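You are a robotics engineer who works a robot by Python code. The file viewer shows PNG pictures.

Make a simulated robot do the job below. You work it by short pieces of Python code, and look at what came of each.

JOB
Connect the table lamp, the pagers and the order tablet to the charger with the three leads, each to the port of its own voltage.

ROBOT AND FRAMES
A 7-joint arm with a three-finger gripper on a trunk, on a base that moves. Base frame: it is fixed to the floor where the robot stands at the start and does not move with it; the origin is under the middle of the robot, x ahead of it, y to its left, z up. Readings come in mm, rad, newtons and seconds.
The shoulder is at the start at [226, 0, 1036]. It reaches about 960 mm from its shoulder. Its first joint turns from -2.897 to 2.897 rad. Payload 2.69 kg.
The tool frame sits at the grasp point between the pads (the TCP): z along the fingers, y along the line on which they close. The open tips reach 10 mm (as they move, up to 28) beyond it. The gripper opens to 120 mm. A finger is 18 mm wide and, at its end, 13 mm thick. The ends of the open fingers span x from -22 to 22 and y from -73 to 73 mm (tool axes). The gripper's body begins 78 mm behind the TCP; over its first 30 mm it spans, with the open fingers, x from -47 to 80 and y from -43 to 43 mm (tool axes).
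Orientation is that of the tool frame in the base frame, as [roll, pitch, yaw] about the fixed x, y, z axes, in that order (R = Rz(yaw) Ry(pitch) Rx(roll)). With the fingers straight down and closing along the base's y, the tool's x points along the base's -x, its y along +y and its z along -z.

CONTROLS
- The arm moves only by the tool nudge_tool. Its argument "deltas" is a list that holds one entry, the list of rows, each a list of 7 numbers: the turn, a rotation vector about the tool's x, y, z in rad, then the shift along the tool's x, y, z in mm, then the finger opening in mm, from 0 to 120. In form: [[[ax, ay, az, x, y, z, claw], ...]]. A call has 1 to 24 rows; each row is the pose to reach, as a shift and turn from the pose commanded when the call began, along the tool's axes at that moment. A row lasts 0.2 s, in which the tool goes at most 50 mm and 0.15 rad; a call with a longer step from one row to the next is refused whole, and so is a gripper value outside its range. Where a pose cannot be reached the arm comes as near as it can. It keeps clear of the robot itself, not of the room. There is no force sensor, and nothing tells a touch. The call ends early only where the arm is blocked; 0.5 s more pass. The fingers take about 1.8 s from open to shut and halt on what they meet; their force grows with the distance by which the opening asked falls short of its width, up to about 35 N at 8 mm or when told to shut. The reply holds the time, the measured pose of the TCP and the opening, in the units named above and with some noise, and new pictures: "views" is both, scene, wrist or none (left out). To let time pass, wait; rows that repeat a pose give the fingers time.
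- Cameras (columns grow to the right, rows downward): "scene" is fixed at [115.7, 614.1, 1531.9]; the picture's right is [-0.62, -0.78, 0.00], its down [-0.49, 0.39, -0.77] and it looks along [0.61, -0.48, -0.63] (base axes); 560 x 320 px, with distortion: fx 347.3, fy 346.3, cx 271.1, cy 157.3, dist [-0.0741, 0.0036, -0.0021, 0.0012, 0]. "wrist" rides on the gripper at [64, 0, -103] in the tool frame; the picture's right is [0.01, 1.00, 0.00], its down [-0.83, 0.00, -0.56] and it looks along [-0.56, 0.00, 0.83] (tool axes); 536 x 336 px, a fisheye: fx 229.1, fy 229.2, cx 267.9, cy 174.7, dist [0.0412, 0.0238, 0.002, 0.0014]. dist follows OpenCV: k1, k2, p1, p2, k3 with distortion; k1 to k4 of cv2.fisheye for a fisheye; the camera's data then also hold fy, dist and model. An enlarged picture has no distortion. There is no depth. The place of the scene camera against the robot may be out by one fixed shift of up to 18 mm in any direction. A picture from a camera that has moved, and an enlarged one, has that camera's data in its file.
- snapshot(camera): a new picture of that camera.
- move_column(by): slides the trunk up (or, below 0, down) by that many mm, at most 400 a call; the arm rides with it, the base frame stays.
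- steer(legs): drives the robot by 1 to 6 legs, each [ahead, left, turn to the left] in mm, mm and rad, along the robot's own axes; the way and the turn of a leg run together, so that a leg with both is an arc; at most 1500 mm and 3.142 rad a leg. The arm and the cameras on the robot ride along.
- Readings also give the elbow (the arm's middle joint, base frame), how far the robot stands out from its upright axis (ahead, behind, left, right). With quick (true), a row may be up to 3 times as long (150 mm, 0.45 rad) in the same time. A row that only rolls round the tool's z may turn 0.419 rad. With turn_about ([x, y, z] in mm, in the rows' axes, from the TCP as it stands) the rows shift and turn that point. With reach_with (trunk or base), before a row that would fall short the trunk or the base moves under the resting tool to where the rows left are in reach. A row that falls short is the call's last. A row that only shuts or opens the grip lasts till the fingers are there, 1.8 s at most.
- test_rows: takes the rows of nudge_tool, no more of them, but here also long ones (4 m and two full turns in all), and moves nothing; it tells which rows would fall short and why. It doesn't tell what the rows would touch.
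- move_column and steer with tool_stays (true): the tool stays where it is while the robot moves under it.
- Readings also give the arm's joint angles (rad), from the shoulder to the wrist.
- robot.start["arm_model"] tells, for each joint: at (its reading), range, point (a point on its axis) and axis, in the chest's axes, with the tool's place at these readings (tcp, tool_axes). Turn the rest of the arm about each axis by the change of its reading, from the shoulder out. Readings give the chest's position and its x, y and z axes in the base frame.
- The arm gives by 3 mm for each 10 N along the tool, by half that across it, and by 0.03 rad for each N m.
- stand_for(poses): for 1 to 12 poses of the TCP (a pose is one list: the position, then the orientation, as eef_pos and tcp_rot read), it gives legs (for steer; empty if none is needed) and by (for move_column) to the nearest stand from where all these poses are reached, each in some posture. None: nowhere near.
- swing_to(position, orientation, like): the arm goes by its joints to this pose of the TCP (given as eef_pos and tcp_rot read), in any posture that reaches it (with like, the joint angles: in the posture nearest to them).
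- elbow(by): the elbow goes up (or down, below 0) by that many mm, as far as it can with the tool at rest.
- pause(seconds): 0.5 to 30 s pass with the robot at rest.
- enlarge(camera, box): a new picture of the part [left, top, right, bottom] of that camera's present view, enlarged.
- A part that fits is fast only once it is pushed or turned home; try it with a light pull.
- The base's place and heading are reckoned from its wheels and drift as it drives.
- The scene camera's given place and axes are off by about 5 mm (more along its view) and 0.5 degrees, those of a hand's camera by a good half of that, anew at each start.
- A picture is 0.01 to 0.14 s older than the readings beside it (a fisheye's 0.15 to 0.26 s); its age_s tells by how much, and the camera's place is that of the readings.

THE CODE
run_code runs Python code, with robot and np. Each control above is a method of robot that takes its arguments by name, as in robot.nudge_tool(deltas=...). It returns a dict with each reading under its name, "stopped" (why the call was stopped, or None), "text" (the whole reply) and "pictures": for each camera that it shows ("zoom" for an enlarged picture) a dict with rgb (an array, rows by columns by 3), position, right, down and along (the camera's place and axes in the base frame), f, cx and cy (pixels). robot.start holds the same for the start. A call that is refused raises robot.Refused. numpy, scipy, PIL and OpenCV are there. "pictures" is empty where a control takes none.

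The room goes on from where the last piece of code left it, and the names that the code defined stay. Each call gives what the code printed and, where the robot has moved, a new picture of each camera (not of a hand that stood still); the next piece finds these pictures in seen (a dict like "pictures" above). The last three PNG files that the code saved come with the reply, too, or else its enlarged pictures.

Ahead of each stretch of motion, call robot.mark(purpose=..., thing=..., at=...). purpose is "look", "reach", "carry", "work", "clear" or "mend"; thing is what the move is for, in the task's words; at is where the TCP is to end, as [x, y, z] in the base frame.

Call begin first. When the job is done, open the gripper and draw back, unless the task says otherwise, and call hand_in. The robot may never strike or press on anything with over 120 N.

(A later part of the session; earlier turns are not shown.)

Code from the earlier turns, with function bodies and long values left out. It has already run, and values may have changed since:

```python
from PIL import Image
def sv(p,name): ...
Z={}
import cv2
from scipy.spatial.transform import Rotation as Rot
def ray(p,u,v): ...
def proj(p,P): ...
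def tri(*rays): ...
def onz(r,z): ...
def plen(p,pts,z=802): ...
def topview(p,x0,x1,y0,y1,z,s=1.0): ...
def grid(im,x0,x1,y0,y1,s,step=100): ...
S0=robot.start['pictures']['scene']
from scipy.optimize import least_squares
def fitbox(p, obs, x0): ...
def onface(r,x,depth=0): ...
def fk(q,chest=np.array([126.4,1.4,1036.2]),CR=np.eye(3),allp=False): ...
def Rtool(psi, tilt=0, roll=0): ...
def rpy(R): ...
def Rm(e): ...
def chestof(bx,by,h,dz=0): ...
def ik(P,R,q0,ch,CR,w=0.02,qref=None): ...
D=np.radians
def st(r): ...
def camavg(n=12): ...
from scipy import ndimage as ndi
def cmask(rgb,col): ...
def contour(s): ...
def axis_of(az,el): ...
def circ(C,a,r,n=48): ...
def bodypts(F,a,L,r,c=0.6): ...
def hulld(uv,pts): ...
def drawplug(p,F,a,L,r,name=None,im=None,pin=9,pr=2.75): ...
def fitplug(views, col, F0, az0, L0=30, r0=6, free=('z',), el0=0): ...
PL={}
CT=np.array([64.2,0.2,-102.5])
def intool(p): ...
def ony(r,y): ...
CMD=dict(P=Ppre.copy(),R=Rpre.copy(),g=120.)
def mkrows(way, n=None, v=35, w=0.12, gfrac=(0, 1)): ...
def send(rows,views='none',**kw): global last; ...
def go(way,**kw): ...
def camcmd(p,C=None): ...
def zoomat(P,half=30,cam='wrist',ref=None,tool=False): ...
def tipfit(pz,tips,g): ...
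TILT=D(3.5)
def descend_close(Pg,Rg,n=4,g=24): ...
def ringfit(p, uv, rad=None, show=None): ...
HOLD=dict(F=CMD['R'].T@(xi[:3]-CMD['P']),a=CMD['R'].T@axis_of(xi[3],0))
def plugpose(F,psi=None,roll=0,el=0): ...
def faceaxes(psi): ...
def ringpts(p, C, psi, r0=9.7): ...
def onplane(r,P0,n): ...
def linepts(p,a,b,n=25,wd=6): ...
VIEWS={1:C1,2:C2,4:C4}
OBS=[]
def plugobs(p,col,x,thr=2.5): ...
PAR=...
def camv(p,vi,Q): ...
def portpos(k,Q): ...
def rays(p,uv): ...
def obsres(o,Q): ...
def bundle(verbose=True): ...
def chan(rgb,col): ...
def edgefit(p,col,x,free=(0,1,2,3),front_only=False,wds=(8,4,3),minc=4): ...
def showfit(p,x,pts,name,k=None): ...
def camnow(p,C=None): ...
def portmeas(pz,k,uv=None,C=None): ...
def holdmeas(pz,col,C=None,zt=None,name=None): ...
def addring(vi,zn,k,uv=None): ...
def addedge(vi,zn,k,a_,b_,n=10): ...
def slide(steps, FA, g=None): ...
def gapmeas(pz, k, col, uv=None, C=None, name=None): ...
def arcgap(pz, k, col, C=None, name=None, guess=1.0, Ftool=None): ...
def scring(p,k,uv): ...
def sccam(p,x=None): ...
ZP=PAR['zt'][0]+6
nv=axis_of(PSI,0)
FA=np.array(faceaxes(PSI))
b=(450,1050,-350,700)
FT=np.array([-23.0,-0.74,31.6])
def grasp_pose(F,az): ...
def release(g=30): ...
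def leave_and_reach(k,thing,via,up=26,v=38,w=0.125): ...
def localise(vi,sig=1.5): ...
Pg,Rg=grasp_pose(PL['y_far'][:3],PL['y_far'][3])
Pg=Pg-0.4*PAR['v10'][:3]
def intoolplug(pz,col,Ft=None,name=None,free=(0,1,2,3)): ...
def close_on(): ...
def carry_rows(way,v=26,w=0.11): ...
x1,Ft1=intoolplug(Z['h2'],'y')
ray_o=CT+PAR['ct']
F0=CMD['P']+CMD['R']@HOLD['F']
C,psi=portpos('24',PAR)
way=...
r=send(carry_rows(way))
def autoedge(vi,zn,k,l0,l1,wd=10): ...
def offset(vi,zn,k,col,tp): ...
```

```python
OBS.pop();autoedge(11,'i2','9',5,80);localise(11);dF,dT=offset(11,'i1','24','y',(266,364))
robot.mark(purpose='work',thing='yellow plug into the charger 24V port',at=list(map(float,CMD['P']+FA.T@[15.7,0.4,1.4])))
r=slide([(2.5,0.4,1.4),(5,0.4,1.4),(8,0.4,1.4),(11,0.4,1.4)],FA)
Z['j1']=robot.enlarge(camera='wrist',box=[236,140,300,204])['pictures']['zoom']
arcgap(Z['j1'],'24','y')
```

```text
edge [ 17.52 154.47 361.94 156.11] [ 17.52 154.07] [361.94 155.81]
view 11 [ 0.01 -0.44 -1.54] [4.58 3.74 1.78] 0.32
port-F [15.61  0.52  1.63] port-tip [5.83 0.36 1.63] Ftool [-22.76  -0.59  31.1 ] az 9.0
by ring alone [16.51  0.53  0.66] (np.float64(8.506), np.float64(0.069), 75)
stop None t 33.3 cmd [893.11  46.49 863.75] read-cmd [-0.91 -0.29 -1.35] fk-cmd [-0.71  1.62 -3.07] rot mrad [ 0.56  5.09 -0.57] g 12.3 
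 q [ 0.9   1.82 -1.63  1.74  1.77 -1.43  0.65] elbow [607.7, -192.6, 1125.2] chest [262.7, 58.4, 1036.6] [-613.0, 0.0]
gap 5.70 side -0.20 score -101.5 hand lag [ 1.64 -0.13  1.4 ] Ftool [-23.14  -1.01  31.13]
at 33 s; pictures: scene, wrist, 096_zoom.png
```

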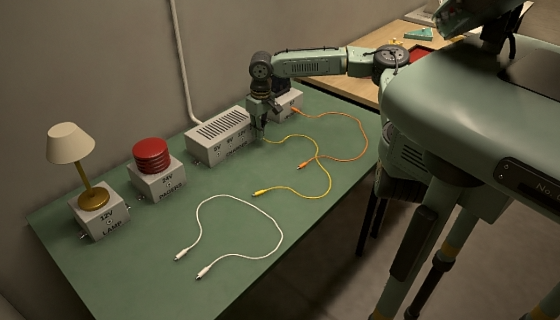

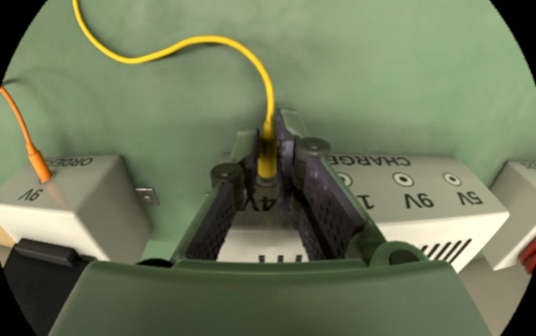

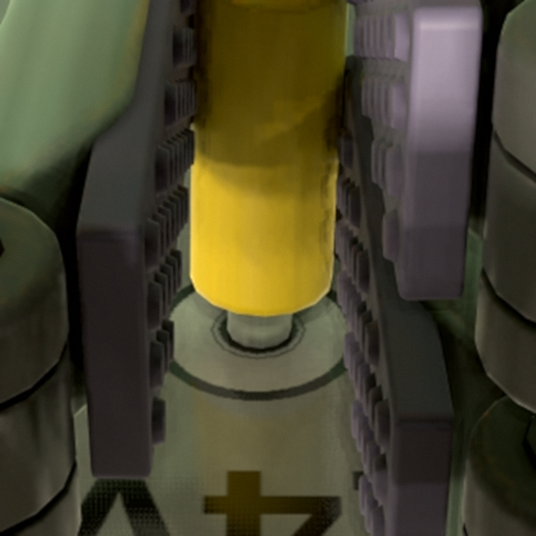

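```python
import io,contextlib
_arc=arcgap
def gapnow(k,col,name=None):
    pz=robot.enlarge(camera='wrist',box=[236,140,300,204])['pictures']['zoom'];b=io.StringIO()
    with contextlib.redirect_stdout(b):_arc(pz,k,col,name=name)
    print(b.getvalue().strip());return float(b.getvalue().split()[1]),pz
r=slide([(2.5,-0.3,0.4),(5,-0.3,0.4),(7,-0.3,0.4),(8.5,-0.3,0.4)],FA)
g,Z['k1']=gapnow('24','y')
if g<0.15:
    r=slide([(-3,0,0),(-5.3,0,0)],FA)
    g,Z['k2']=gapnow('24','y')
```

```text
stop None t 34.2 cmd [901.54  47.61 864.15] read-cmd [-4.24 -0.61 -1.35] fk-cmd [-3.52  0.02 -3.41] rot mrad [-2.73 12.09 -2.55] g 12.3 
 q [ 0.88  1.81 -1.63  1.71  1.78 -1.44  0.64] elbow [615.3, -190.3, 1123.9] chest [262.5, 57.8, 1038.3] [-613.0, 0.0]
gap -0.10 side -0.10 score -105.0 hand lag [ 4.32 -0.32  1.8 ] Ftool [-23.11  -1.01  31.13]
stop None t 35.0 cmd [896.31  46.73 864.15] read-cmd [ 0.79  0.37 -1.65] fk-cmd [ 0.19  1.84 -3.12] rot mrad [-0.81  2.09 -3.56] g 12.3 
 q [ 0.89  1.81 -1.63  1.72  1.77 -1.43  0.65] elbow [612.8, -191.2, 1125.1] chest [264.0, 58.1, 1037.3] [-613.0, 0.0]
gap 0.00 side -0.10 score -102.4 hand lag [-0.88 -0.32  1.8 ] Ftool [-23.12  -1.01  31.13]
at 35 s; pictures: scene, wrist, 099_zoom.png, 101_zoom.png
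```

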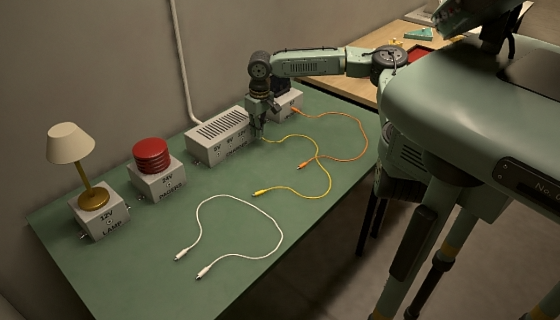

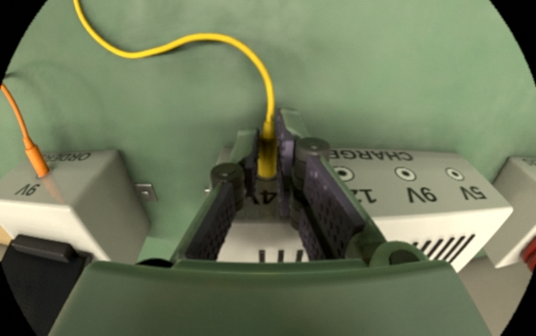

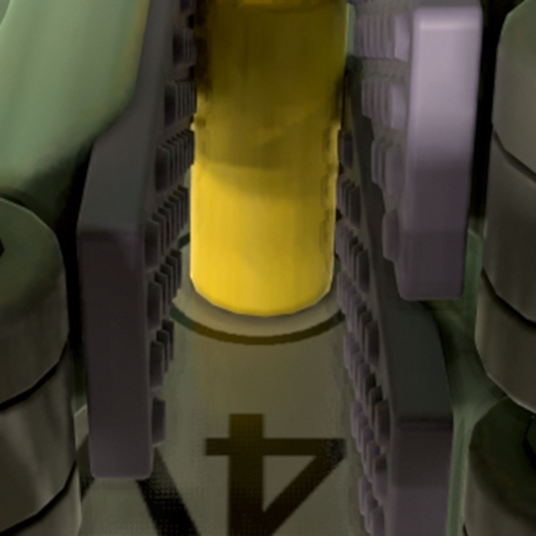

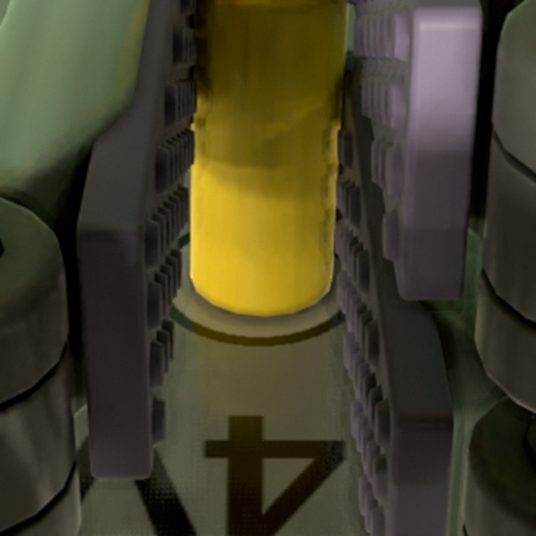

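```python
def sceneplug(k,col,half=16):
    c=PL[k][:3]-14*axis_of(PL[k][3],0);pz=zoomat(c,half,'scene',sccam(S0));p=sccam(pz)
    x,e,pts=edgefit(p,col,[*PL[k][:2],ZP,PL[k][3],0,28,5.9],free=(0,1,3),wds=(14,7,3,2));print(k,x,np.degrees(x[3]),round(e,2),len(pts),'was',PL[k][:3],np.degrees(PL[k][3]));showfit(p,x,pts,k+'.png');return x
PL['o_near']=np.r_[PAR['o_near'][:2],ZP,PAR['o_near'][2],0,28,5.9]
x=sceneplug('o_near','o')
Image.fromarray(grid(topview(sccam(seen['scene']),*b,797,1.2),*b,1.2)).save('top.png')
```

```text
o_near [710.93  22.84 800.81   1.64   0.    28.     5.9 ] 93.77530158189754 0.09 77 was [712.7   25.83 800.81] 93.55084950942306
at 35 s; pictures: o_near.png, top.png
```

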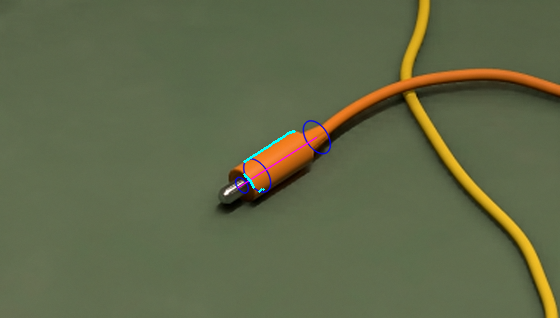

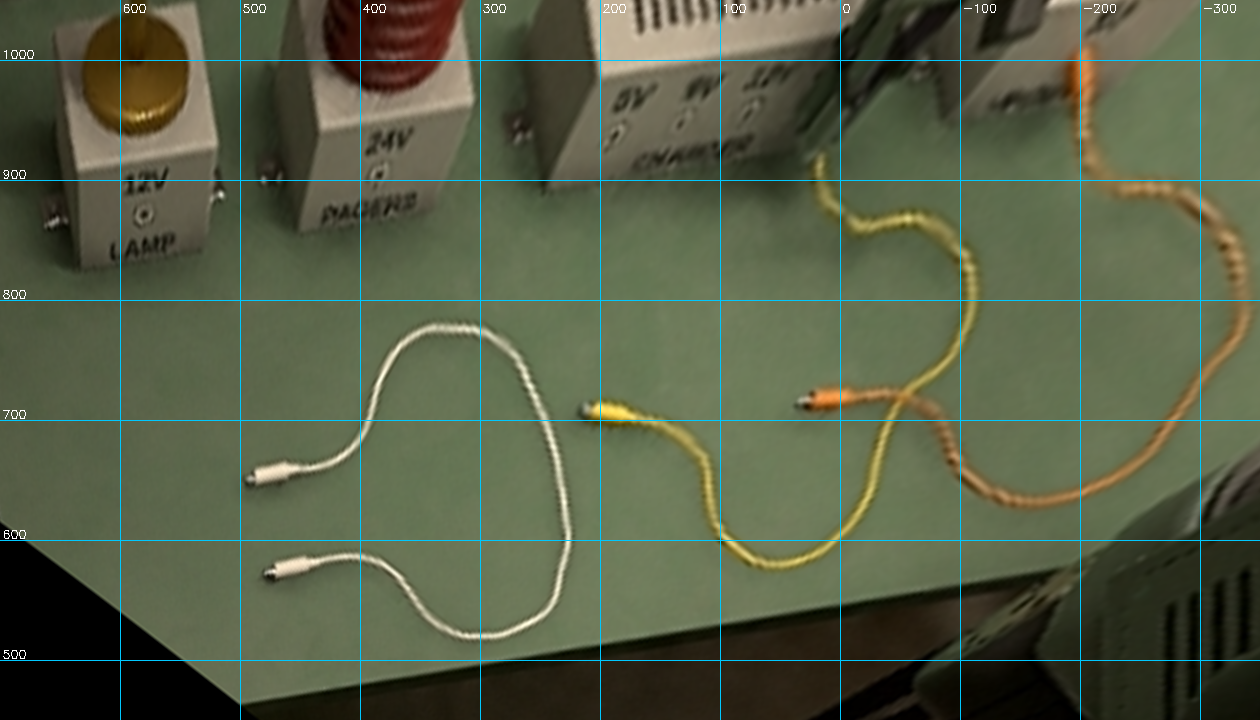

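```python
def leave_and_reach(k,thing,via,up=24,v=36,w=0.12):
    Pg,Rg=grasp_pose(PL[k][:3],PL[k][3])
    P1=CMD['P']-CMD['R'][:,2]*32-nv*8
    robot.mark(purpose='clear',thing='plug just seated',at=list(map(float,P1)))
    send([[0,0,0,0,0,0,30]])
    robot.mark(purpose='reach',thing=thing,at=list(map(float,Pg)))
    way=[(P1,CMD['R'],30)]+[(P,R,30) for P,R in via]+[(Pg+[0,0,up],Rg,30)]
    return send(carry_rows(way,v=v,w=w))
r=leave_and_reach('o_near','orange lead, plug for the charger 9V port',[(np.array([800,20,905.]),Rtool(D(50),TILT))])
VIEWS[12]=dict(CMD)
Z['l1']=robot.enlarge(camera='wrist',box=[228,105,308,185])['pictures']['zoom']
x,Ft=intoolplug(Z['l1'],'o',FT+CMD['R'].T@[0,0,-24])
Z['l2']=zoomat(portpos('24',PAR)[0]-10*nv,22)
Z['l3']=zoomat(portpos('24',PAR)[0]-15*nv,14,'scene',sccam(S0))
```

```text
stop None t 35.8 cmd [896.31  46.73 864.15] read-cmd [-0.01  0.37 -0.25] fk-cmd [ 0.78  1.63 -1.88] rot mrad [-0.81  2.09 -3.56] g 29.6 
 q [ 0.89  1.82 -1.63  1.72  1.77 -1.43  0.65] elbow [612.8, -191.2, 1125.1] chest [263.7, 58.1, 1037.4] [-613.0, 0.0]
20 17.1 0.133
stop None t 40.2 cmd [713.51   0.95 854.95] read-cmd [ 1.09  0.65 -0.25] fk-cmd [ 1.59  1.4  -1.35] rot mrad [-1.64 -1.91 -0.82] g 29.6 
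 q [ 1.35  1.67 -1.46  2.29  1.76 -1.54 -0.69] elbow [478.0, -283.8, 1075.1] chest [263.0, 57.1, 1037.0] [-613.0, 0.0]
Ftool [-21.24   0.12  55.03] az rel 0.16 0.1 189
at 40 s; pictures: scene, wrist, 106_zoom.png, 107_zoom.png, 108_zoom.png
```

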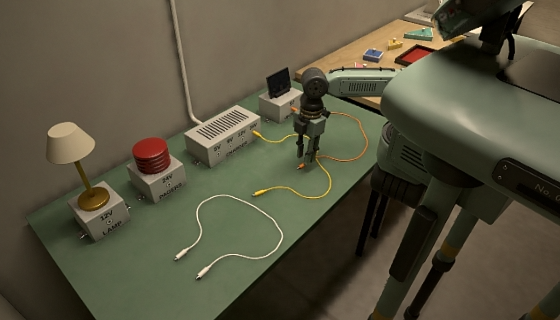

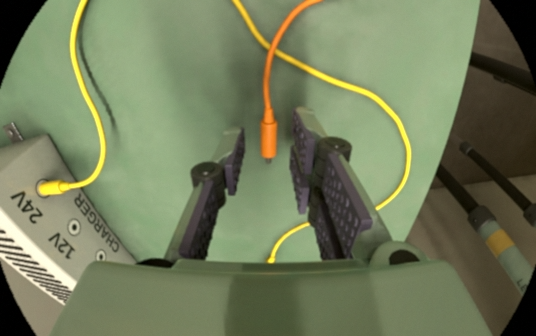

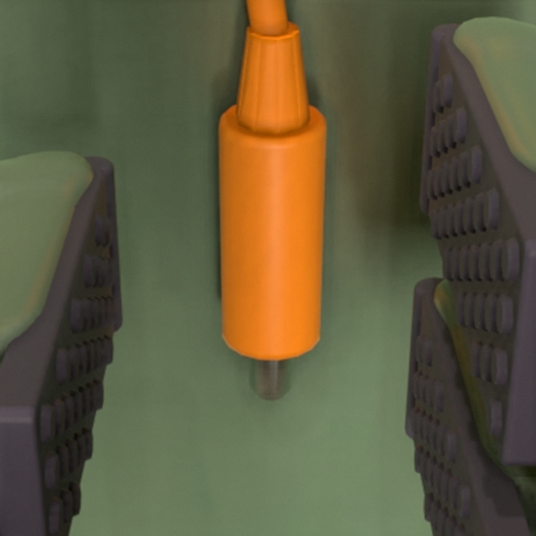

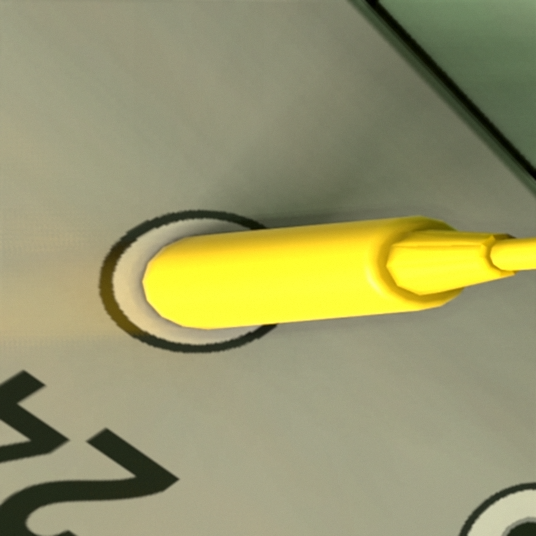

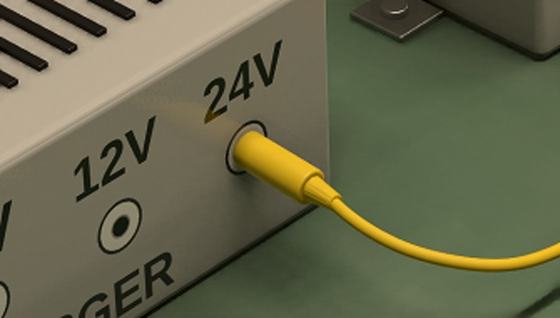

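```python
def finish_pick(col,x,Ft,tag):
    Rg=Rtool(x[3],TILT);Pg=x[:3]-Rg@np.array([-22.9,-0.74,31.3])
    rows=mkrows([(Pg,Rg,30)],n=4);r=send(rows)
    Z[tag+'a']=robot.enlarge(camera='wrist',box=[232,122,304,194])['pictures']['zoom']
    x0,Ft0=intoolplug(Z[tag+'a'],col)
    if not(-24.2<Ft0[0]<-21.8 and abs(Ft0[1]+0.7)<2.5 and 29.5<Ft0[2]<32.6):print('not closing');return None
    r=close_on()
    Z[tag+'b']=robot.enlarge(camera='wrist',box=[232,122,304,194])['pictures']['zoom']
    x1,Ft1=intoolplug(Z[tag+'b'],col)
    assert 10.5<r['gripper_width']<13
    zf=0.6*Ft0[2]+0.4*31.3;o=CT+PAR['ct']
    HOLD['F']=o+(Ft1-o)*(zf-o[2])/(Ft1[2]-o[2]);HOLD['a']=np.array([-np.cos(TILT),0,np.sin(TILT)]);print(HOLD)
    return CMD['P']+CMD['R']@HOLD['F'],x[3]
res=finish_pick('o',x,Ft,'m')
if res is not None:
    F0,az=res;C,psi=portpos('9',PAR)
    way=[(*plugpose(F0+[0,2,28],az),0),(*plugpose([770,105,858],D(52)),0),(*plugpose(C-50*nv+[0,-2,7],D(14)),0),(*plugpose(C-15.5*nv+[0,0,0.8]),0)]
    robot.mark(purpose='carry',thing='orange plug to the charger 9V port',at=list(map(float,way[-1][0])))
    r=send(carry_rows(way));VIEWS[13]=dict(CMD)
    Z['n1']=robot.enlarge(camera='wrist',box=[236,140,300,204])['pictures']['zoom']
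```

```text
stop None t 41.3 cmd [712.74   0.69 831.16] read-cmd [-0.04  1.51  0.04] fk-cmd [ 1.26  3.12 -0.42] rot mrad [-1.47  1.08  2.02] g 29.6 
 q [ 1.35  1.64 -1.51  2.3   1.7  -1.52 -0.68] elbow [476.6, -283.9, 1065.9] chest [262.9, 57.1, 1037.0] [-613.0, 0.0]
Ftool [-20.97  -1.24  33.26] az rel 0.32 0.1 188
not closing
at 41 s; pictures: scene, wrist, 111_zoom.png
```

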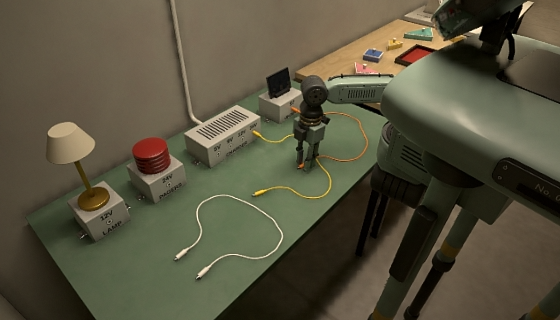

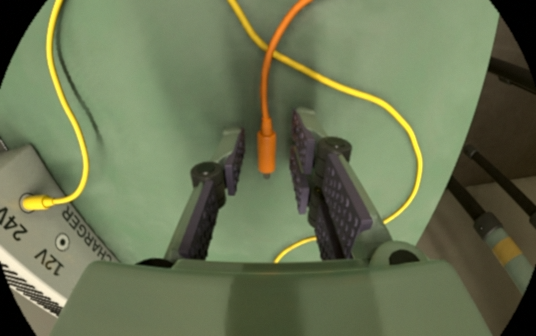

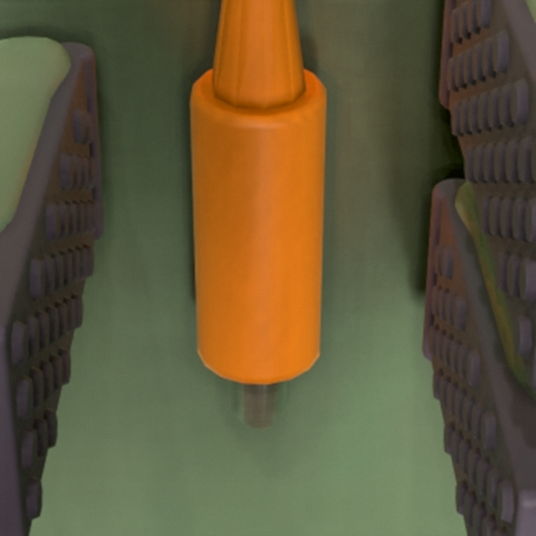

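```python
TGT=np.array([-22.9,-0.74,31.3])
def okpick(Ft0):return -24.2<Ft0[0]<-21.9 and abs(Ft0[1]+0.7)<2.5 and 29.5<Ft0[2]<32.4
def do_close(col,Ft0,tag,az):
    r=close_on()
    Z[tag+'b']=robot.enlarge(camera='wrist',box=[232,122,304,194])['pictures']['zoom']
    x1,Ft1=intoolplug(Z[tag+'b'],col)
    assert 10.5<r['gripper_width']<13
    zf=0.6*Ft0[2]+0.4*31.3;o=CT+PAR['ct']
    HOLD['F']=o+(Ft1-o)*(zf-o[2])/(Ft1[2]-o[2]);HOLD['a']=np.array([-np.cos(TILT),0,np.sin(TILT)]);print(HOLD)
    return CMD['P']+CMD['R']@HOLD['F'],az
x0,Ft0=intoolplug(Z['ma'],'o');d=Ft0-TGT
r=send([[0,0,0,*d,30],[0,0,0,*d,30]][:1])
Z['ma']=robot.enlarge(camera='wrist',box=[232,122,304,194])['pictures']['zoom']
x0,Ft0=intoolplug(Z['ma'],'o')
if okpick(Ft0):
    F0,az=do_close('o',Ft0,'m',x[3]);C,psi=portpos('9',PAR)
    way=[(*plugpose(F0+[0,2,28],az),0),(*plugpose([770,105,858],D(52)),0),(*plugpose(C-50*nv+[0,-2,7],D(14)),0),(*plugpose(C-15.5*nv+[0,0,0.8]),0)]
    robot.mark(purpose='carry',thing='orange plug to the charger 9V port',at=list(map(float,way[-1][0])))
    r=send(carry_rows(way));VIEWS[13]=dict(CMD)
    Z['n1']=robot.enlarge(camera='wrist',box=[236,140,300,204])['pictures']['zoom']
```

```text
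Ftool [-20.97  -1.24  33.26] az rel 0.32 0.1 188
stop None t 42.2 cmd [713.36  -1.08 829.09] read-cmd [-1.16  1.18  1.91] fk-cmd [-0.69  2.28 -2.38] rot mrad [-1.35  1.08  4.02] g 29.6 
 q [ 1.35  1.64 -1.52  2.3   1.7  -1.51 -0.69] elbow [476.8, -287.7, 1066.3] chest [263.2, 57.4, 1038.7] [-613.0, 0.0]
Ftool [-23.58  -1.76  30.43] az rel 0.38 0.1 187
stop None t 43.1 cmd [713.36  -1.08 829.09] read-cmd [-0.86  0.78 -1.39] fk-cmd [-0.63  2.35 -3.39] rot mrad [ 0.16  0.09 -3.97] g 11.9 
 q [ 1.35  1.64 -1.53  2.3   1.69 -1.51 -0.69] elbow [475.3, -286.0, 1066.9] chest [263.3, 57.4, 1038.5] [-613.0, 0.0]
Ftool [-23.83  -0.84  29.45] az rel -0.95 0.41 169
{'F': array([-24.72,  -0.84,  30.78]), 'a': array([-1.  ,  0.  ,  0.06])}
22 16.0 0.126
stop None t 47.9 cmd [862.36 150.81 862.71] read-cmd [-0.16  0.59 -0.81] fk-cmd [ 0.26  1.42 -1.23] rot mrad [-0.81  0.09 -3.56] g 11.9 
 q [ 0.73  1.86 -1.64  1.82  1.79 -1.4   0.9 ] elbow [643.3, -146.2, 1136.7] chest [263.5, 57.5, 1036.7] [-613.0, 0.0]
at 48 s; pictures: scene, wrist, 114_zoom.png, 116_zoom.png, 118_zoom.png
```

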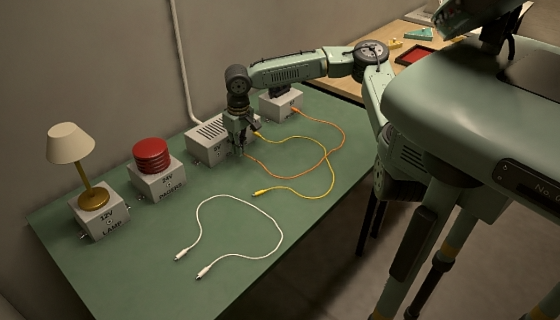

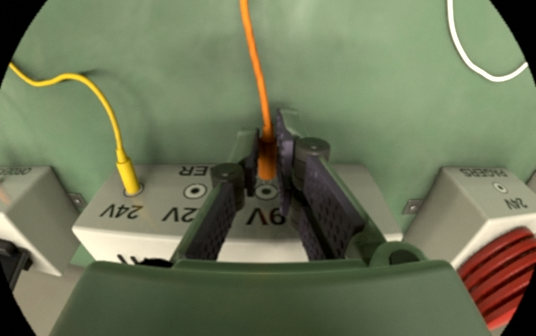

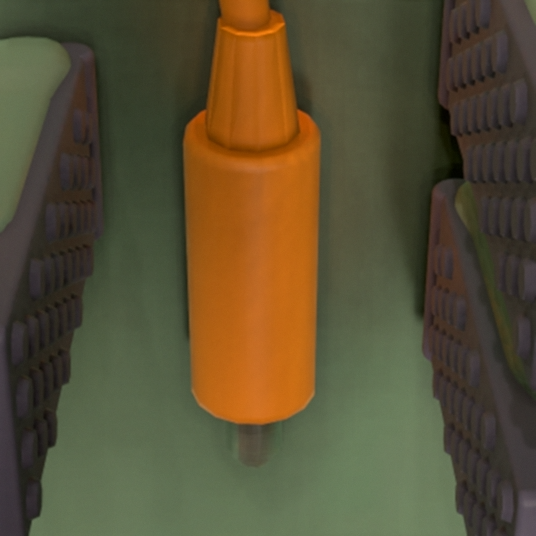

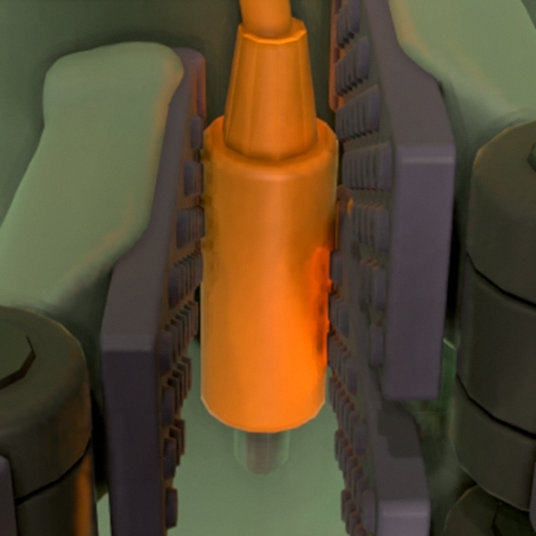

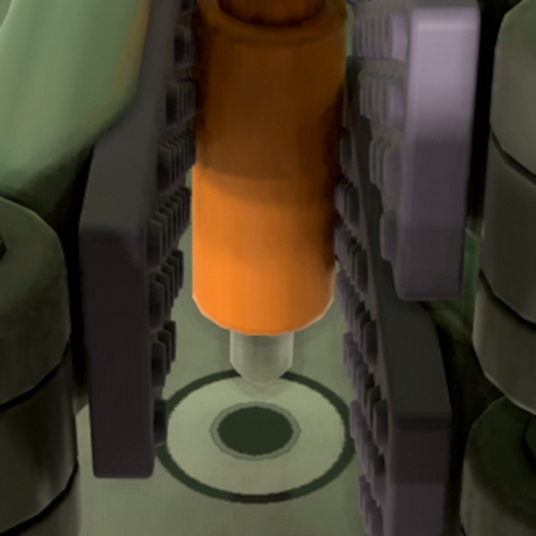

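```python
o=CT+PAR['ct'];HOLD['F']=o+(HOLD['F']-o)*(29.9-o[2])/(HOLD['F'][2]-o[2]);print(HOLD['F'])
Z['n2']=robot.enlarge(camera='wrist',box=[110,155,215,215])['pictures']['zoom']
Z['n3']=robot.enlarge(camera='wrist',box=[330,150,400,200])['pictures']['zoom']
Z['n4']=robot.enlarge(camera='wrist',box=[455,160,530,215])['pictures']['zoom']
addring(13,'n1','9',(255,434));addring(13,'n2','12');localise(13);autoedge(13,'n2','12',-45,5);autoedge(13,'n3','5',10,30);localise(13)
dF,dT=offset(13,'n1','9','o',(261,384))
x,Ft=intoolplug(Z['n1'],'o',HOLD['F'])
```

```text
[-24.13  -0.84  29.9 ]
13 n1 9 [904.9  156.59 832.48] 8.664 0.076 75
13 n2 12 [913.11 102.66 833.3 ] 8.619 0.028 90
view 13 [ 0.63  0.58 -1.29] [-0.48  3.71 -2.69] 0.25
edge [281.1  167.6  518.35 169.02] [281.1 167.8] [518.35 168.72]
edge [ 55.26 193.71 202.39 194.59] [ 55.28 191.91] [202.41 192.29]
view 13 [ 0.61  0.66 -1.46] [ 0.41  0.92 -1.38] 0.28
port-F [15.36 -0.57 -0.16] port-tip [ 5.74 -0.59 -0.16] Ftool [-24.22  -0.83  29.91] az 8.5
by ring alone [15.93 -0.55 -0.75] (np.float64(8.597), np.float64(0.075), 75)
Ftool [-23.39  -0.76  28.75] az rel -0.82 0.11 104
at 48 s; pictures: 120_zoom.png, 121_zoom.png, 122_zoom.png
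```

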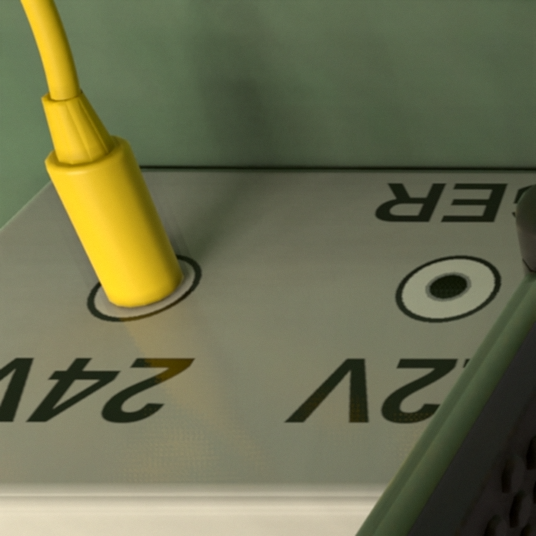

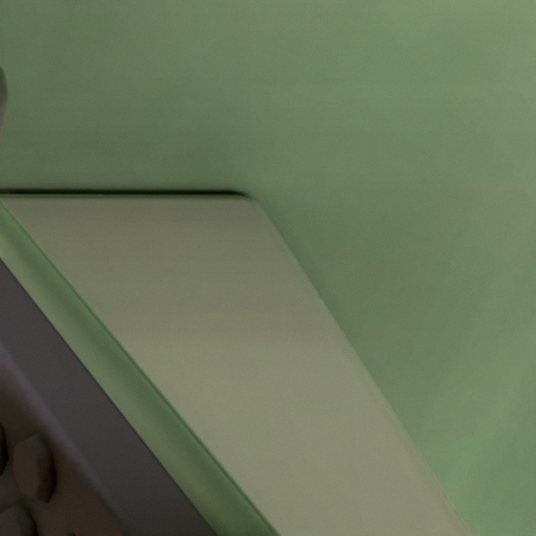

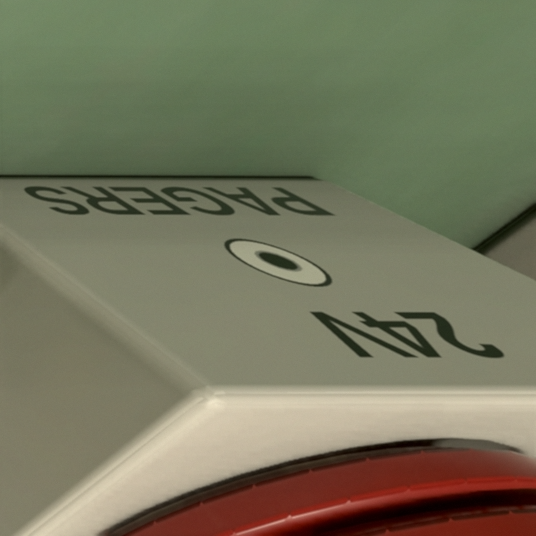

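```python
robot.mark(purpose='work',thing='orange plug into the charger 9V port',at=list(map(float,CMD['P']+FA.T@[15.5,-0.8,-0.2])))
r=slide([(2.5,-0.8,-0.2),(5,-0.8,-0.2),(8,-0.8,-0.2),(11,-0.8,-0.2)],FA)
g,Z['p1']=gapnow('9','o')
```

```text
stop None t 49.0 cmd [873.34 151.85 862.51] read-cmd [-0.34 -0.05  0.19] fk-cmd [-0.55  1.78 -0.92] rot mrad [-0.92  3.09 -5.55] g 11.9 
 q [ 0.71  1.85 -1.65  1.78  1.79 -1.41  0.87] elbow [647.2, -141.5, 1132.7] chest [263.0, 57.4, 1036.9] [-613.0, 0.0]
gap 6.00 side -0.10 score -125.4 hand lag [ 0.96 -0.94  1.44] Ftool [-24.23  -0.88  29.91]
at 49 s; pictures: scene, wrist, 124_zoom.png
```

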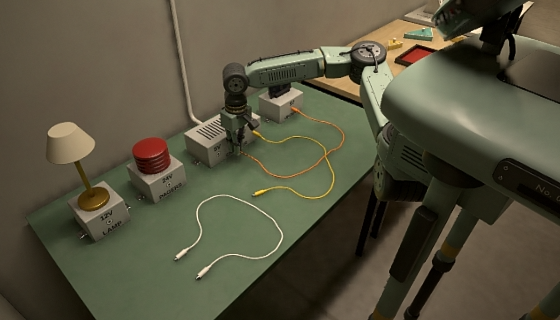

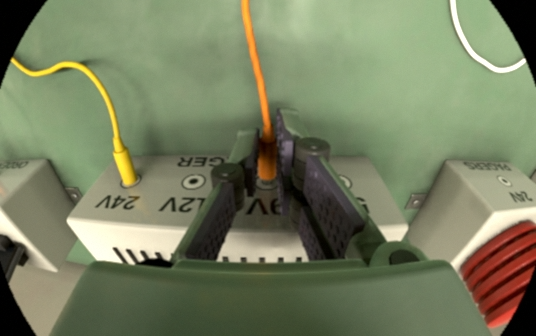

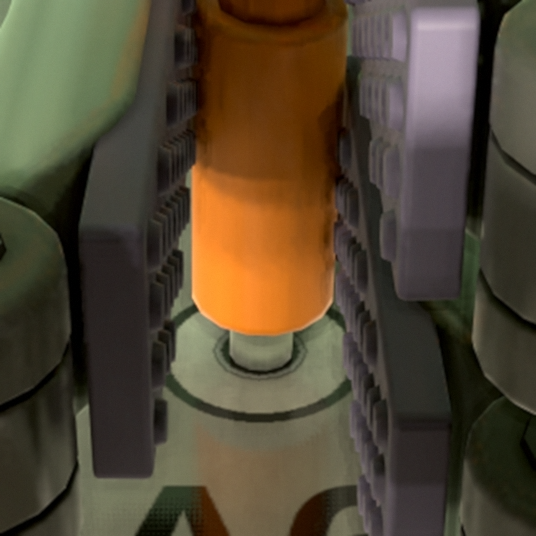

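```python
r=slide([(2.5,0,0.1),(5,0,0.1),(7.3,0,0.1),(9.1,0,0.1)],FA)
g,Z['p2']=gapnow('9','o')
if g<0.15:
    r=slide([(-3,0,0),(-5.6,0,0)],FA)
    g,Z['p3']=gapnow('9','o')
Image.fromarray(grid(topview(sccam(robot.snapshot(camera='scene')['pictures']['scene']),*b,797,1.2),*b,1.2)).save('top.png')
```

```text
stop None t 50.2 cmd [882.31 153.37 862.61] read-cmd [-3.21  0.43 -0.31] fk-cmd [-2.9   0.03 -1.1 ] rot mrad [-2.96 11.09 -6.54] g 11.9 
 q [ 0.69  1.85 -1.65  1.75  1.79 -1.42  0.86] elbow [654.4, -137.5, 1130.1] chest [262.9, 59.1, 1036.9] [-613.0, 0.0]
gap -0.75 side 0.10 score -113.7 hand lag [ 3.23 -0.76  1.54] Ftool [-24.15  -0.9   29.9 ]
stop None t 50.9 cmd [876.79 152.43 862.61] read-cmd [ 2.01  1.37 -0.71] fk-cmd [ 1.19  1.67 -0.76] rot mrad [-1.69 -5.91 -1.57] g 11.9 
 q [ 0.7   1.86 -1.65  1.77  1.79 -1.39  0.87] elbow [646.9, -139.6, 1138.1] chest [263.7, 58.6, 1036.8] [-613.0, 0.0]
gap -0.70 side -0.00 score -115.9 hand lag [-2.31 -0.86  1.54] Ftool [-24.16  -0.9   29.9 ]
at 51 s; pictures: scene, wrist, top.png
```

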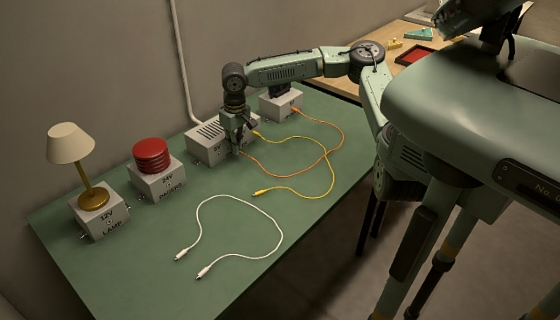

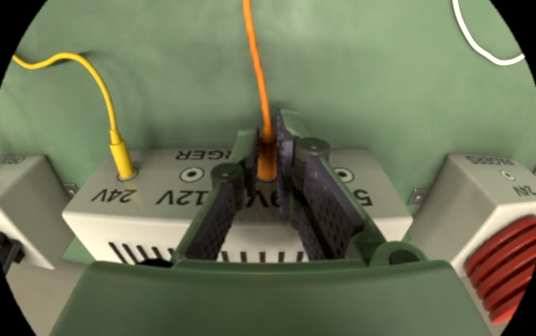

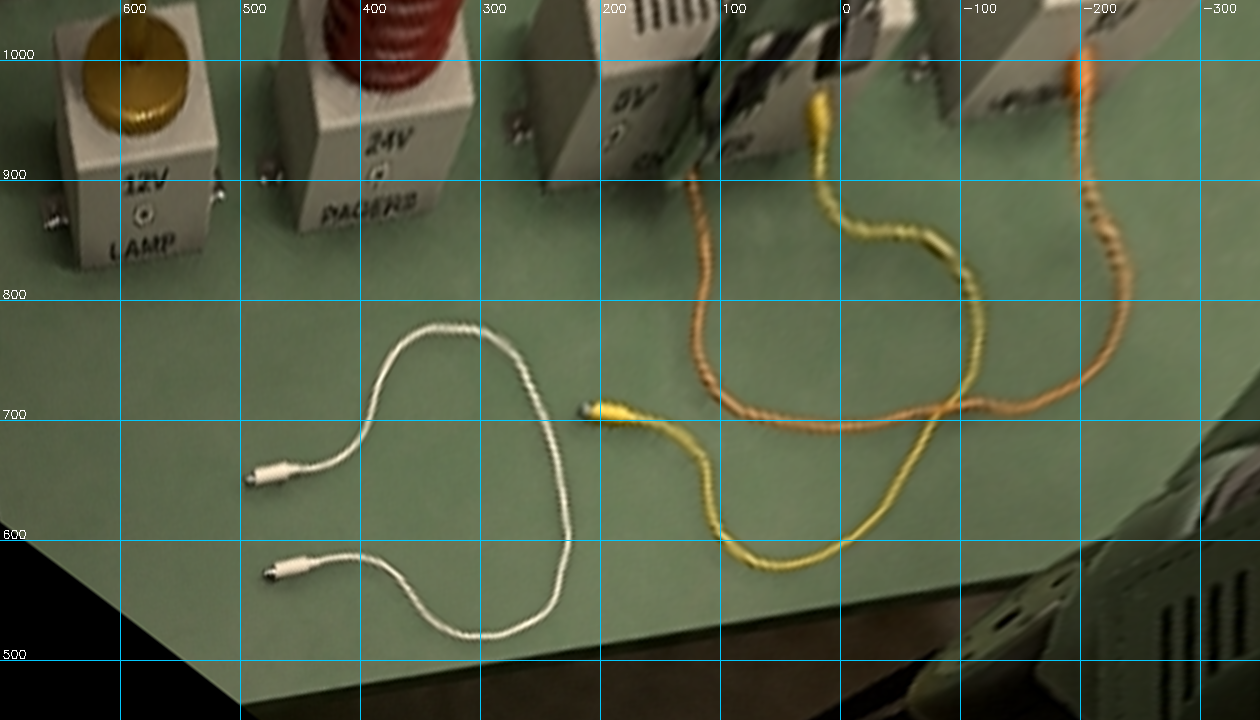

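```python
def alignring(p,k):
    # shift the camera across its line of sight so that the model ring lies on the seen one
    C,psi=portpos(k,PAR);g=cv2.GaussianBlur(np.asarray(p['rgb']).astype(np.float32).mean(2),(0,0),1.5);n,l,u=faceaxes(psi)
    pts=circ(C,n,PAR['rr'][0],90);uv=proj(p,pts);c=proj(p,C)[0];nn=uv-c;w=np.linalg.norm(nn,axis=1,keepdims=True);nn=nn*0.13
    best=[]
    for du in range(-30,31,2):
        for dv in range(-30,31,2):
            f=lambda q:ndi.map_coordinates(g,[q[:,1]+dv,q[:,0]+du],order=1,mode='nearest')
            best.append((np.clip(np.minimum(f(uv+nn),f(uv-nn))-f(uv),0,25).sum(),du,dv))
    _,du,dv=max(best);C1=onplane(ray(p,c[0]+du,c[1]+dv),C,n)
    uvs,Cc,r0,e=ringpts(p,C1,psi,8.59)
    o_,d=rays(p,uvs);X=o_+d*(((C-o_)@n)/(d@n))[:,None];xy=np.c_[(X-C)@l,(X-C)@u]
    s=least_squares(lambda x:np.linalg.norm(xy-x,axis=1)-PAR['rr'][0],[(Cc-C)@l,(Cc-C)@u],loss='cauchy',f_scale=0.1)
    q=dict(p);q['position']=p['position']-s.x[0]*l-s.x[1]*u;return q,(round(r0,2),round(e,3),len(uvs))
def seat(views,k,col,names=None):
    C,psi=portpos(k,PAR);FA=np.array(faceaxes(psi));ps=[];P=[]
    for p in views:
        q,info=alignring(p,k);x,e,pts=edgefit(q,col,[*C,psi,0,28,5.9],free=(0,1,3,4),wds=(10,5,3));ps.append(q);P.append(pts)
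        def f1(y):return np.r_[hulld(proj(q,bodypts(C-y[0]*FA[0],axis_of(psi+y[1],y[2]),28,y[3])),pts),y[1:3]/0.05]
        s=least_squares(f1,[0,0,0,5.9],loss='cauchy',f_scale=0.7,x_scale=[1,.03,.03,.2]);print(' one view, on axis: gap %.2f yaw %.1f pitch %.1f r %.2f'%(s.x[0],np.degrees(s.x[1]),np.degrees(s.x[2]),s.x[3]),np.median(np.abs(s.fun)).round(2),info)
    def f(y):return np.concatenate([hulld(proj(q,bodypts(C-FA.T@y[:3],axis_of(psi+y[3],y[4]),28,y[5])),pts) for q,pts in zip(ps,P)]+[y[1:3]/0.3])
    s=least_squares(f,[0,0,0,0,0,5.9],loss='cauchy',f_scale=0.7,x_scale=[1,1,1,.03,.03,.2]);print(k,'joint gap,side,down',s.x[:3],'yaw,pitch',np.degrees(s.x[3:5]),'r',s.x[5].round(2),np.median(np.abs(s.fun)).round(2))
    if names:
        for q,pts,nm in zip(ps,P,names):showfit(q,np.r_[C-FA.T@s.x[:3],psi+s.x[3],s.x[4],28,s.x[5]],pts,nm,k)
Z['q1']=zoomat(portpos('24',PAR)[0]-12*nv,28)
seat([camnow(Z['l2'],VIEWS[12]),camv(Z['n2'],13,PAR),camnow(Z['q1'])],'24','y',['a.png','b.png','c.png'])
```

```text
one view, on axis: gap -0.20 yaw -1.8 pitch 2.5 r 5.97 0.48 (np.float64(8.53), np.float64(0.029), 66)
 one view, on axis: gap -0.39 yaw 0.3 pitch 4.6 r 5.94 0.23 (np.float64(8.52), np.float64(0.042), 67)
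 one view, on axis: gap -0.23 yaw -0.0 pitch 4.4 r 6.07 0.42 (np.float64(8.69), np.float64(0.039), 67)
24 joint gap,side,down [-0.05 -0.16 -0.04] yaw,pitch [-1.19  2.48] r 6.0 0.38
at 51 s; pictures: a.png, b.png, c.png
```

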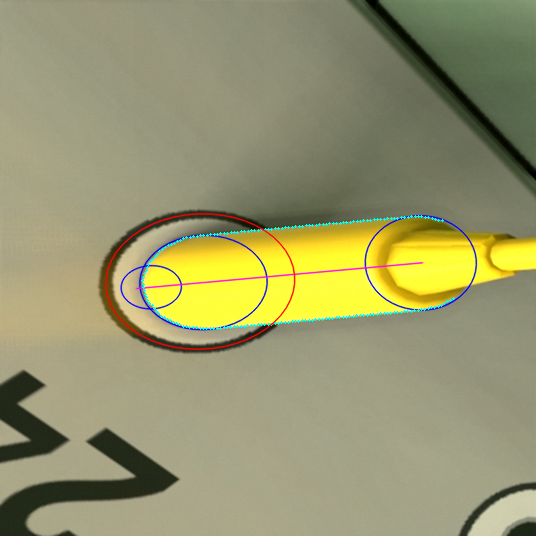

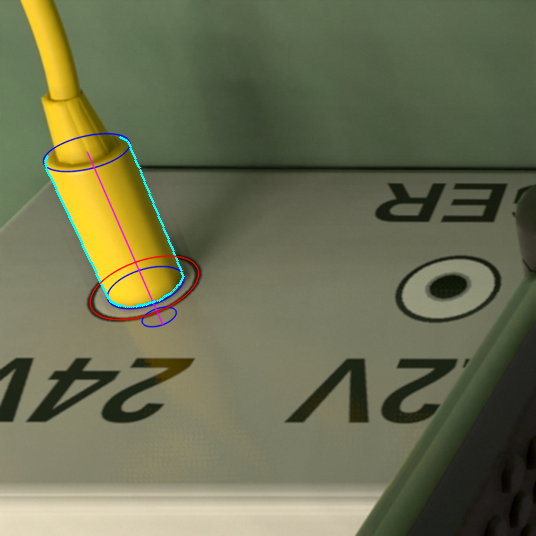

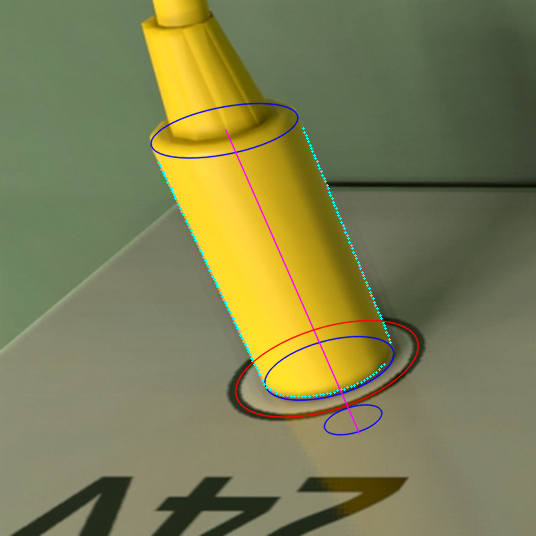

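```python
r=leave_and_reach('y_near','yellow lead, plug for the pagers',[(np.array([780,172,903.]),Rtool(D(45),TILT))])
VIEWS[14]=dict(CMD)
Z['r1']=robot.enlarge(camera='wrist',box=[228,105,308,185])['pictures']['zoom']
x,Ft=intoolplug(Z['r1'],'y',FT+CMD['R'].T@[0,0,-24])
Z['r2']=zoomat(portpos('9',PAR)[0]-10*nv,22)
Z['r3']=zoomat(portpos('12',PAR)[0]-15*nv,20,'scene',sccam(S0))
```

```text
stop None t 51.6 cmd [876.79 152.43 862.61] read-cmd [-0.29 -0.53 -0.81] fk-cmd [ 0.67  1.55 -1.77] rot mrad [ 4.44  2.08 -2.56] g 29.6 
 q [ 0.7   1.86 -1.66  1.77  1.79 -1.4   0.87] elbow [650.2, -139.8, 1134.6] chest [263.6, 58.4, 1036.8] [-613.0, 0.0]
17 18.8 0.134
stop None t 55.4 cmd [698.28 182.97 854.95] read-cmd [ 0.32 -0.87  0.95] fk-cmd [ 1.11  0.9  -1.85] rot mrad [ 3.65 -1.91  0.95] g 29.6 
 q [ 0.85  1.77 -1.49  2.31  1.76 -1.43  0.07] elbow [621.6, -183.2, 1111.0] chest [263.7, 57.8, 1038.1] [-613.0, 0.0]
Ftool [-22.01   0.1   55.33] az rel -0.07 0.2 188
at 55 s; pictures: scene, wrist, 135_zoom.png, 136_zoom.png, 137_zoom.png
```

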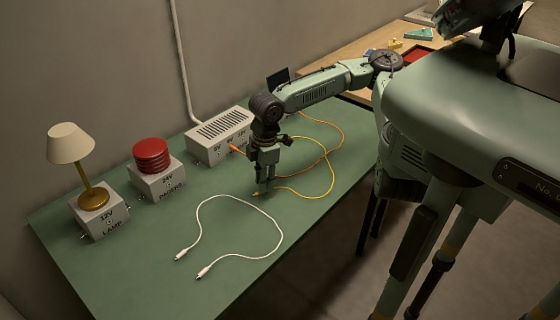

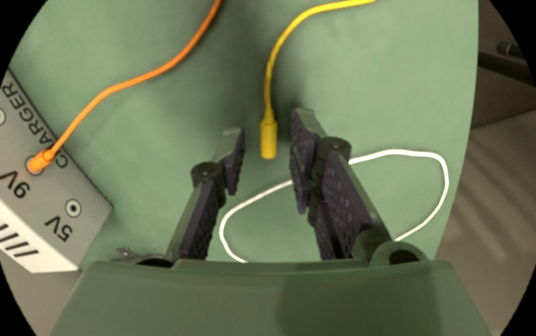

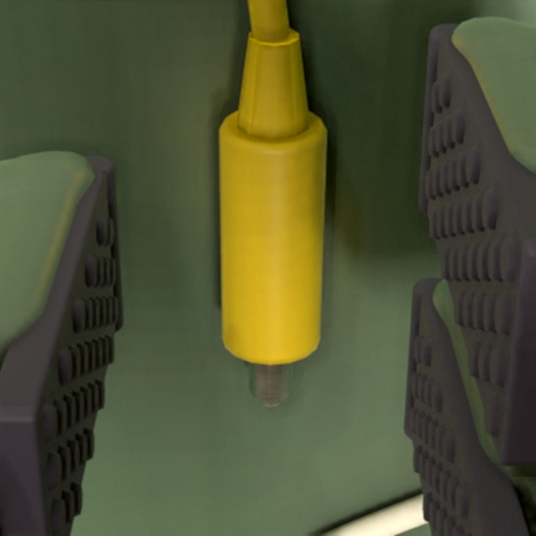

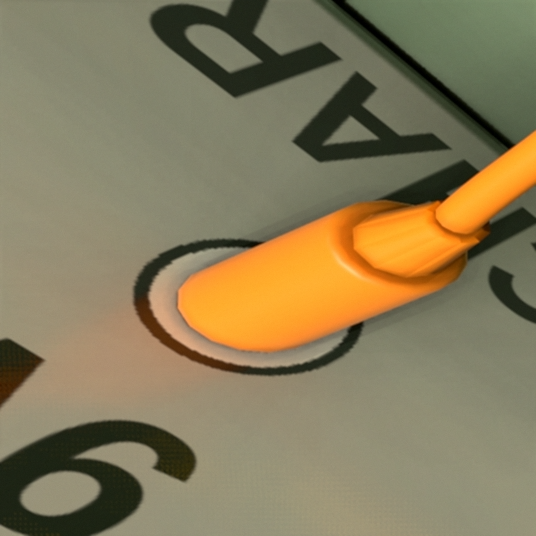

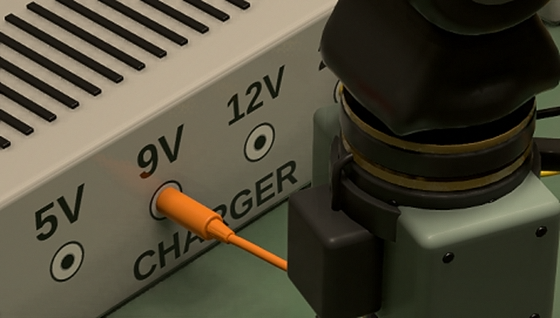

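```python
seat([camnow(Z['r2'])],'9','o')
# pagers' port from the wrist view at the 9V port
p=camv(Z['n4'],13,PAR);Cp=onz(ray(p,278,262),PAR['zt'][0]+PAR['h'][0]);print('pagers port by wrist',Cp,'by scene',PAR['pag'][:2])
def descend(x,col,tag):
    Rg=Rtool(x[3],TILT);Pg=x[:3]-Rg@TGT
    l=mkrows([(Pg,Rg,30)],n=4)[-1];rows=np.outer([0.25,0.6,0.85,0.96,1.0],l);rows[:,6]=30;r=send(rows)
    Z[tag+'a']=robot.enlarge(camera='wrist',box=[232,122,304,194])['pictures']['zoom']
    return intoolplug(Z[tag+'a'],col)
x0,Ft0=descend(x,'y','s')
if okpick(Ft0):F0,az=do_close('y',Ft0,'s',x[3])
```

```text
one view, on axis: gap -0.72 yaw 0.0 pitch 0.1 r 5.93 0.19 (np.float64(8.6), np.float64(0.029), 66)
9 joint gap,side,down [-0.68 -0.01 -0.02] yaw,pitch [0.05 0.14] r 5.93 0.19
pagers port by wrist [863.29 396.47 832.7 ] by scene [864.1  395.64]
stop None t 56.6 cmd [697.52 183.7  830.91] read-cmd [-0.12 -1.6   0.19] fk-cmd [-0.19  0.9  -1.19] rot mrad [ 1.58 -1.91 -0.22] g 29.6 
 q [ 0.84  1.75 -1.56  2.33  1.7  -1.4   0.08] elbow [625.2, -184.2, 1102.6] chest [263.7, 57.7, 1037.6] [-613.0, 0.0]
Ftool [-21.56  -2.24  32.15] az rel 0.00 0.1 187
at 57 s; pictures: scene, wrist, 140_zoom.png
```

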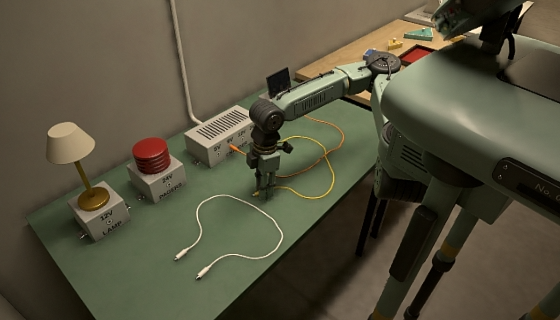

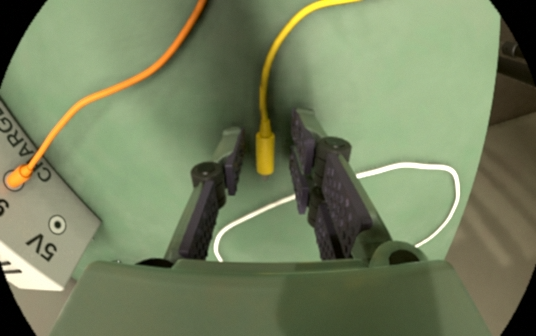

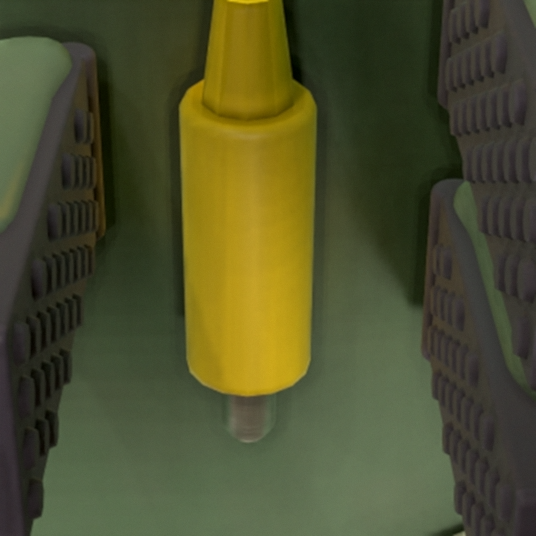

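```python
def sceneseat(p,k,col,name=None):
    C,psi=portpos(k,PAR);FA=np.array(faceaxes(psi));q,info=alignring(sccam(p),k)
    x,e,pts=edgefit(q,col,[*C,psi,0,28,5.9],free=(0,1,3),wds=(5,3,2))
    def f1(y):return np.r_[hulld(proj(q,bodypts(C-y[0]*FA[0],axis_of(psi,y[1]),28,y[2])),pts)]
    s=least_squares(f1,[0,0,5.9],loss='cauchy',f_scale=0.4,x_scale=[1,.03,.2]);print(k,'gap %.2f pitch %.1f r %.2f'%(s.x[0],np.degrees(s.x[1]),s.x[2]),np.median(np.abs(s.fun)).round(2),info)
    if name:showfit(q,np.r_[C-s.x[0]*FA[0],psi,s.x[1],28,s.x[2]],pts,name,k)
sceneseat(Z['g2'],'ord','o','a.png');sceneseat(Z['l3'],'24','y','b.png');sceneseat(Z['r3'],'9','o','c.png')
import os;print(sorted(os.listdir('.'))[-12:])
```

```text
ord gap -0.18 pitch 2.0 r 5.89 0.14 (np.float64(8.57), np.float64(0.042), 67)
24 gap -0.29 pitch 4.9 r 5.89 0.15 (np.float64(8.47), np.float64(0.03), 66)
9 gap -0.18 pitch -0.2 r 5.85 0.1 (np.float64(8.5), np.float64(0.042), 66)
['.mark', '.new', '.shown', 'a.png', 'b.png', 'c.png', 'now.json', 'o_far.png', 'o_near.png', 'pics', 'printed.txt', 'top.png']
at 57 s; pictures: a.png, b.png, c.png
```

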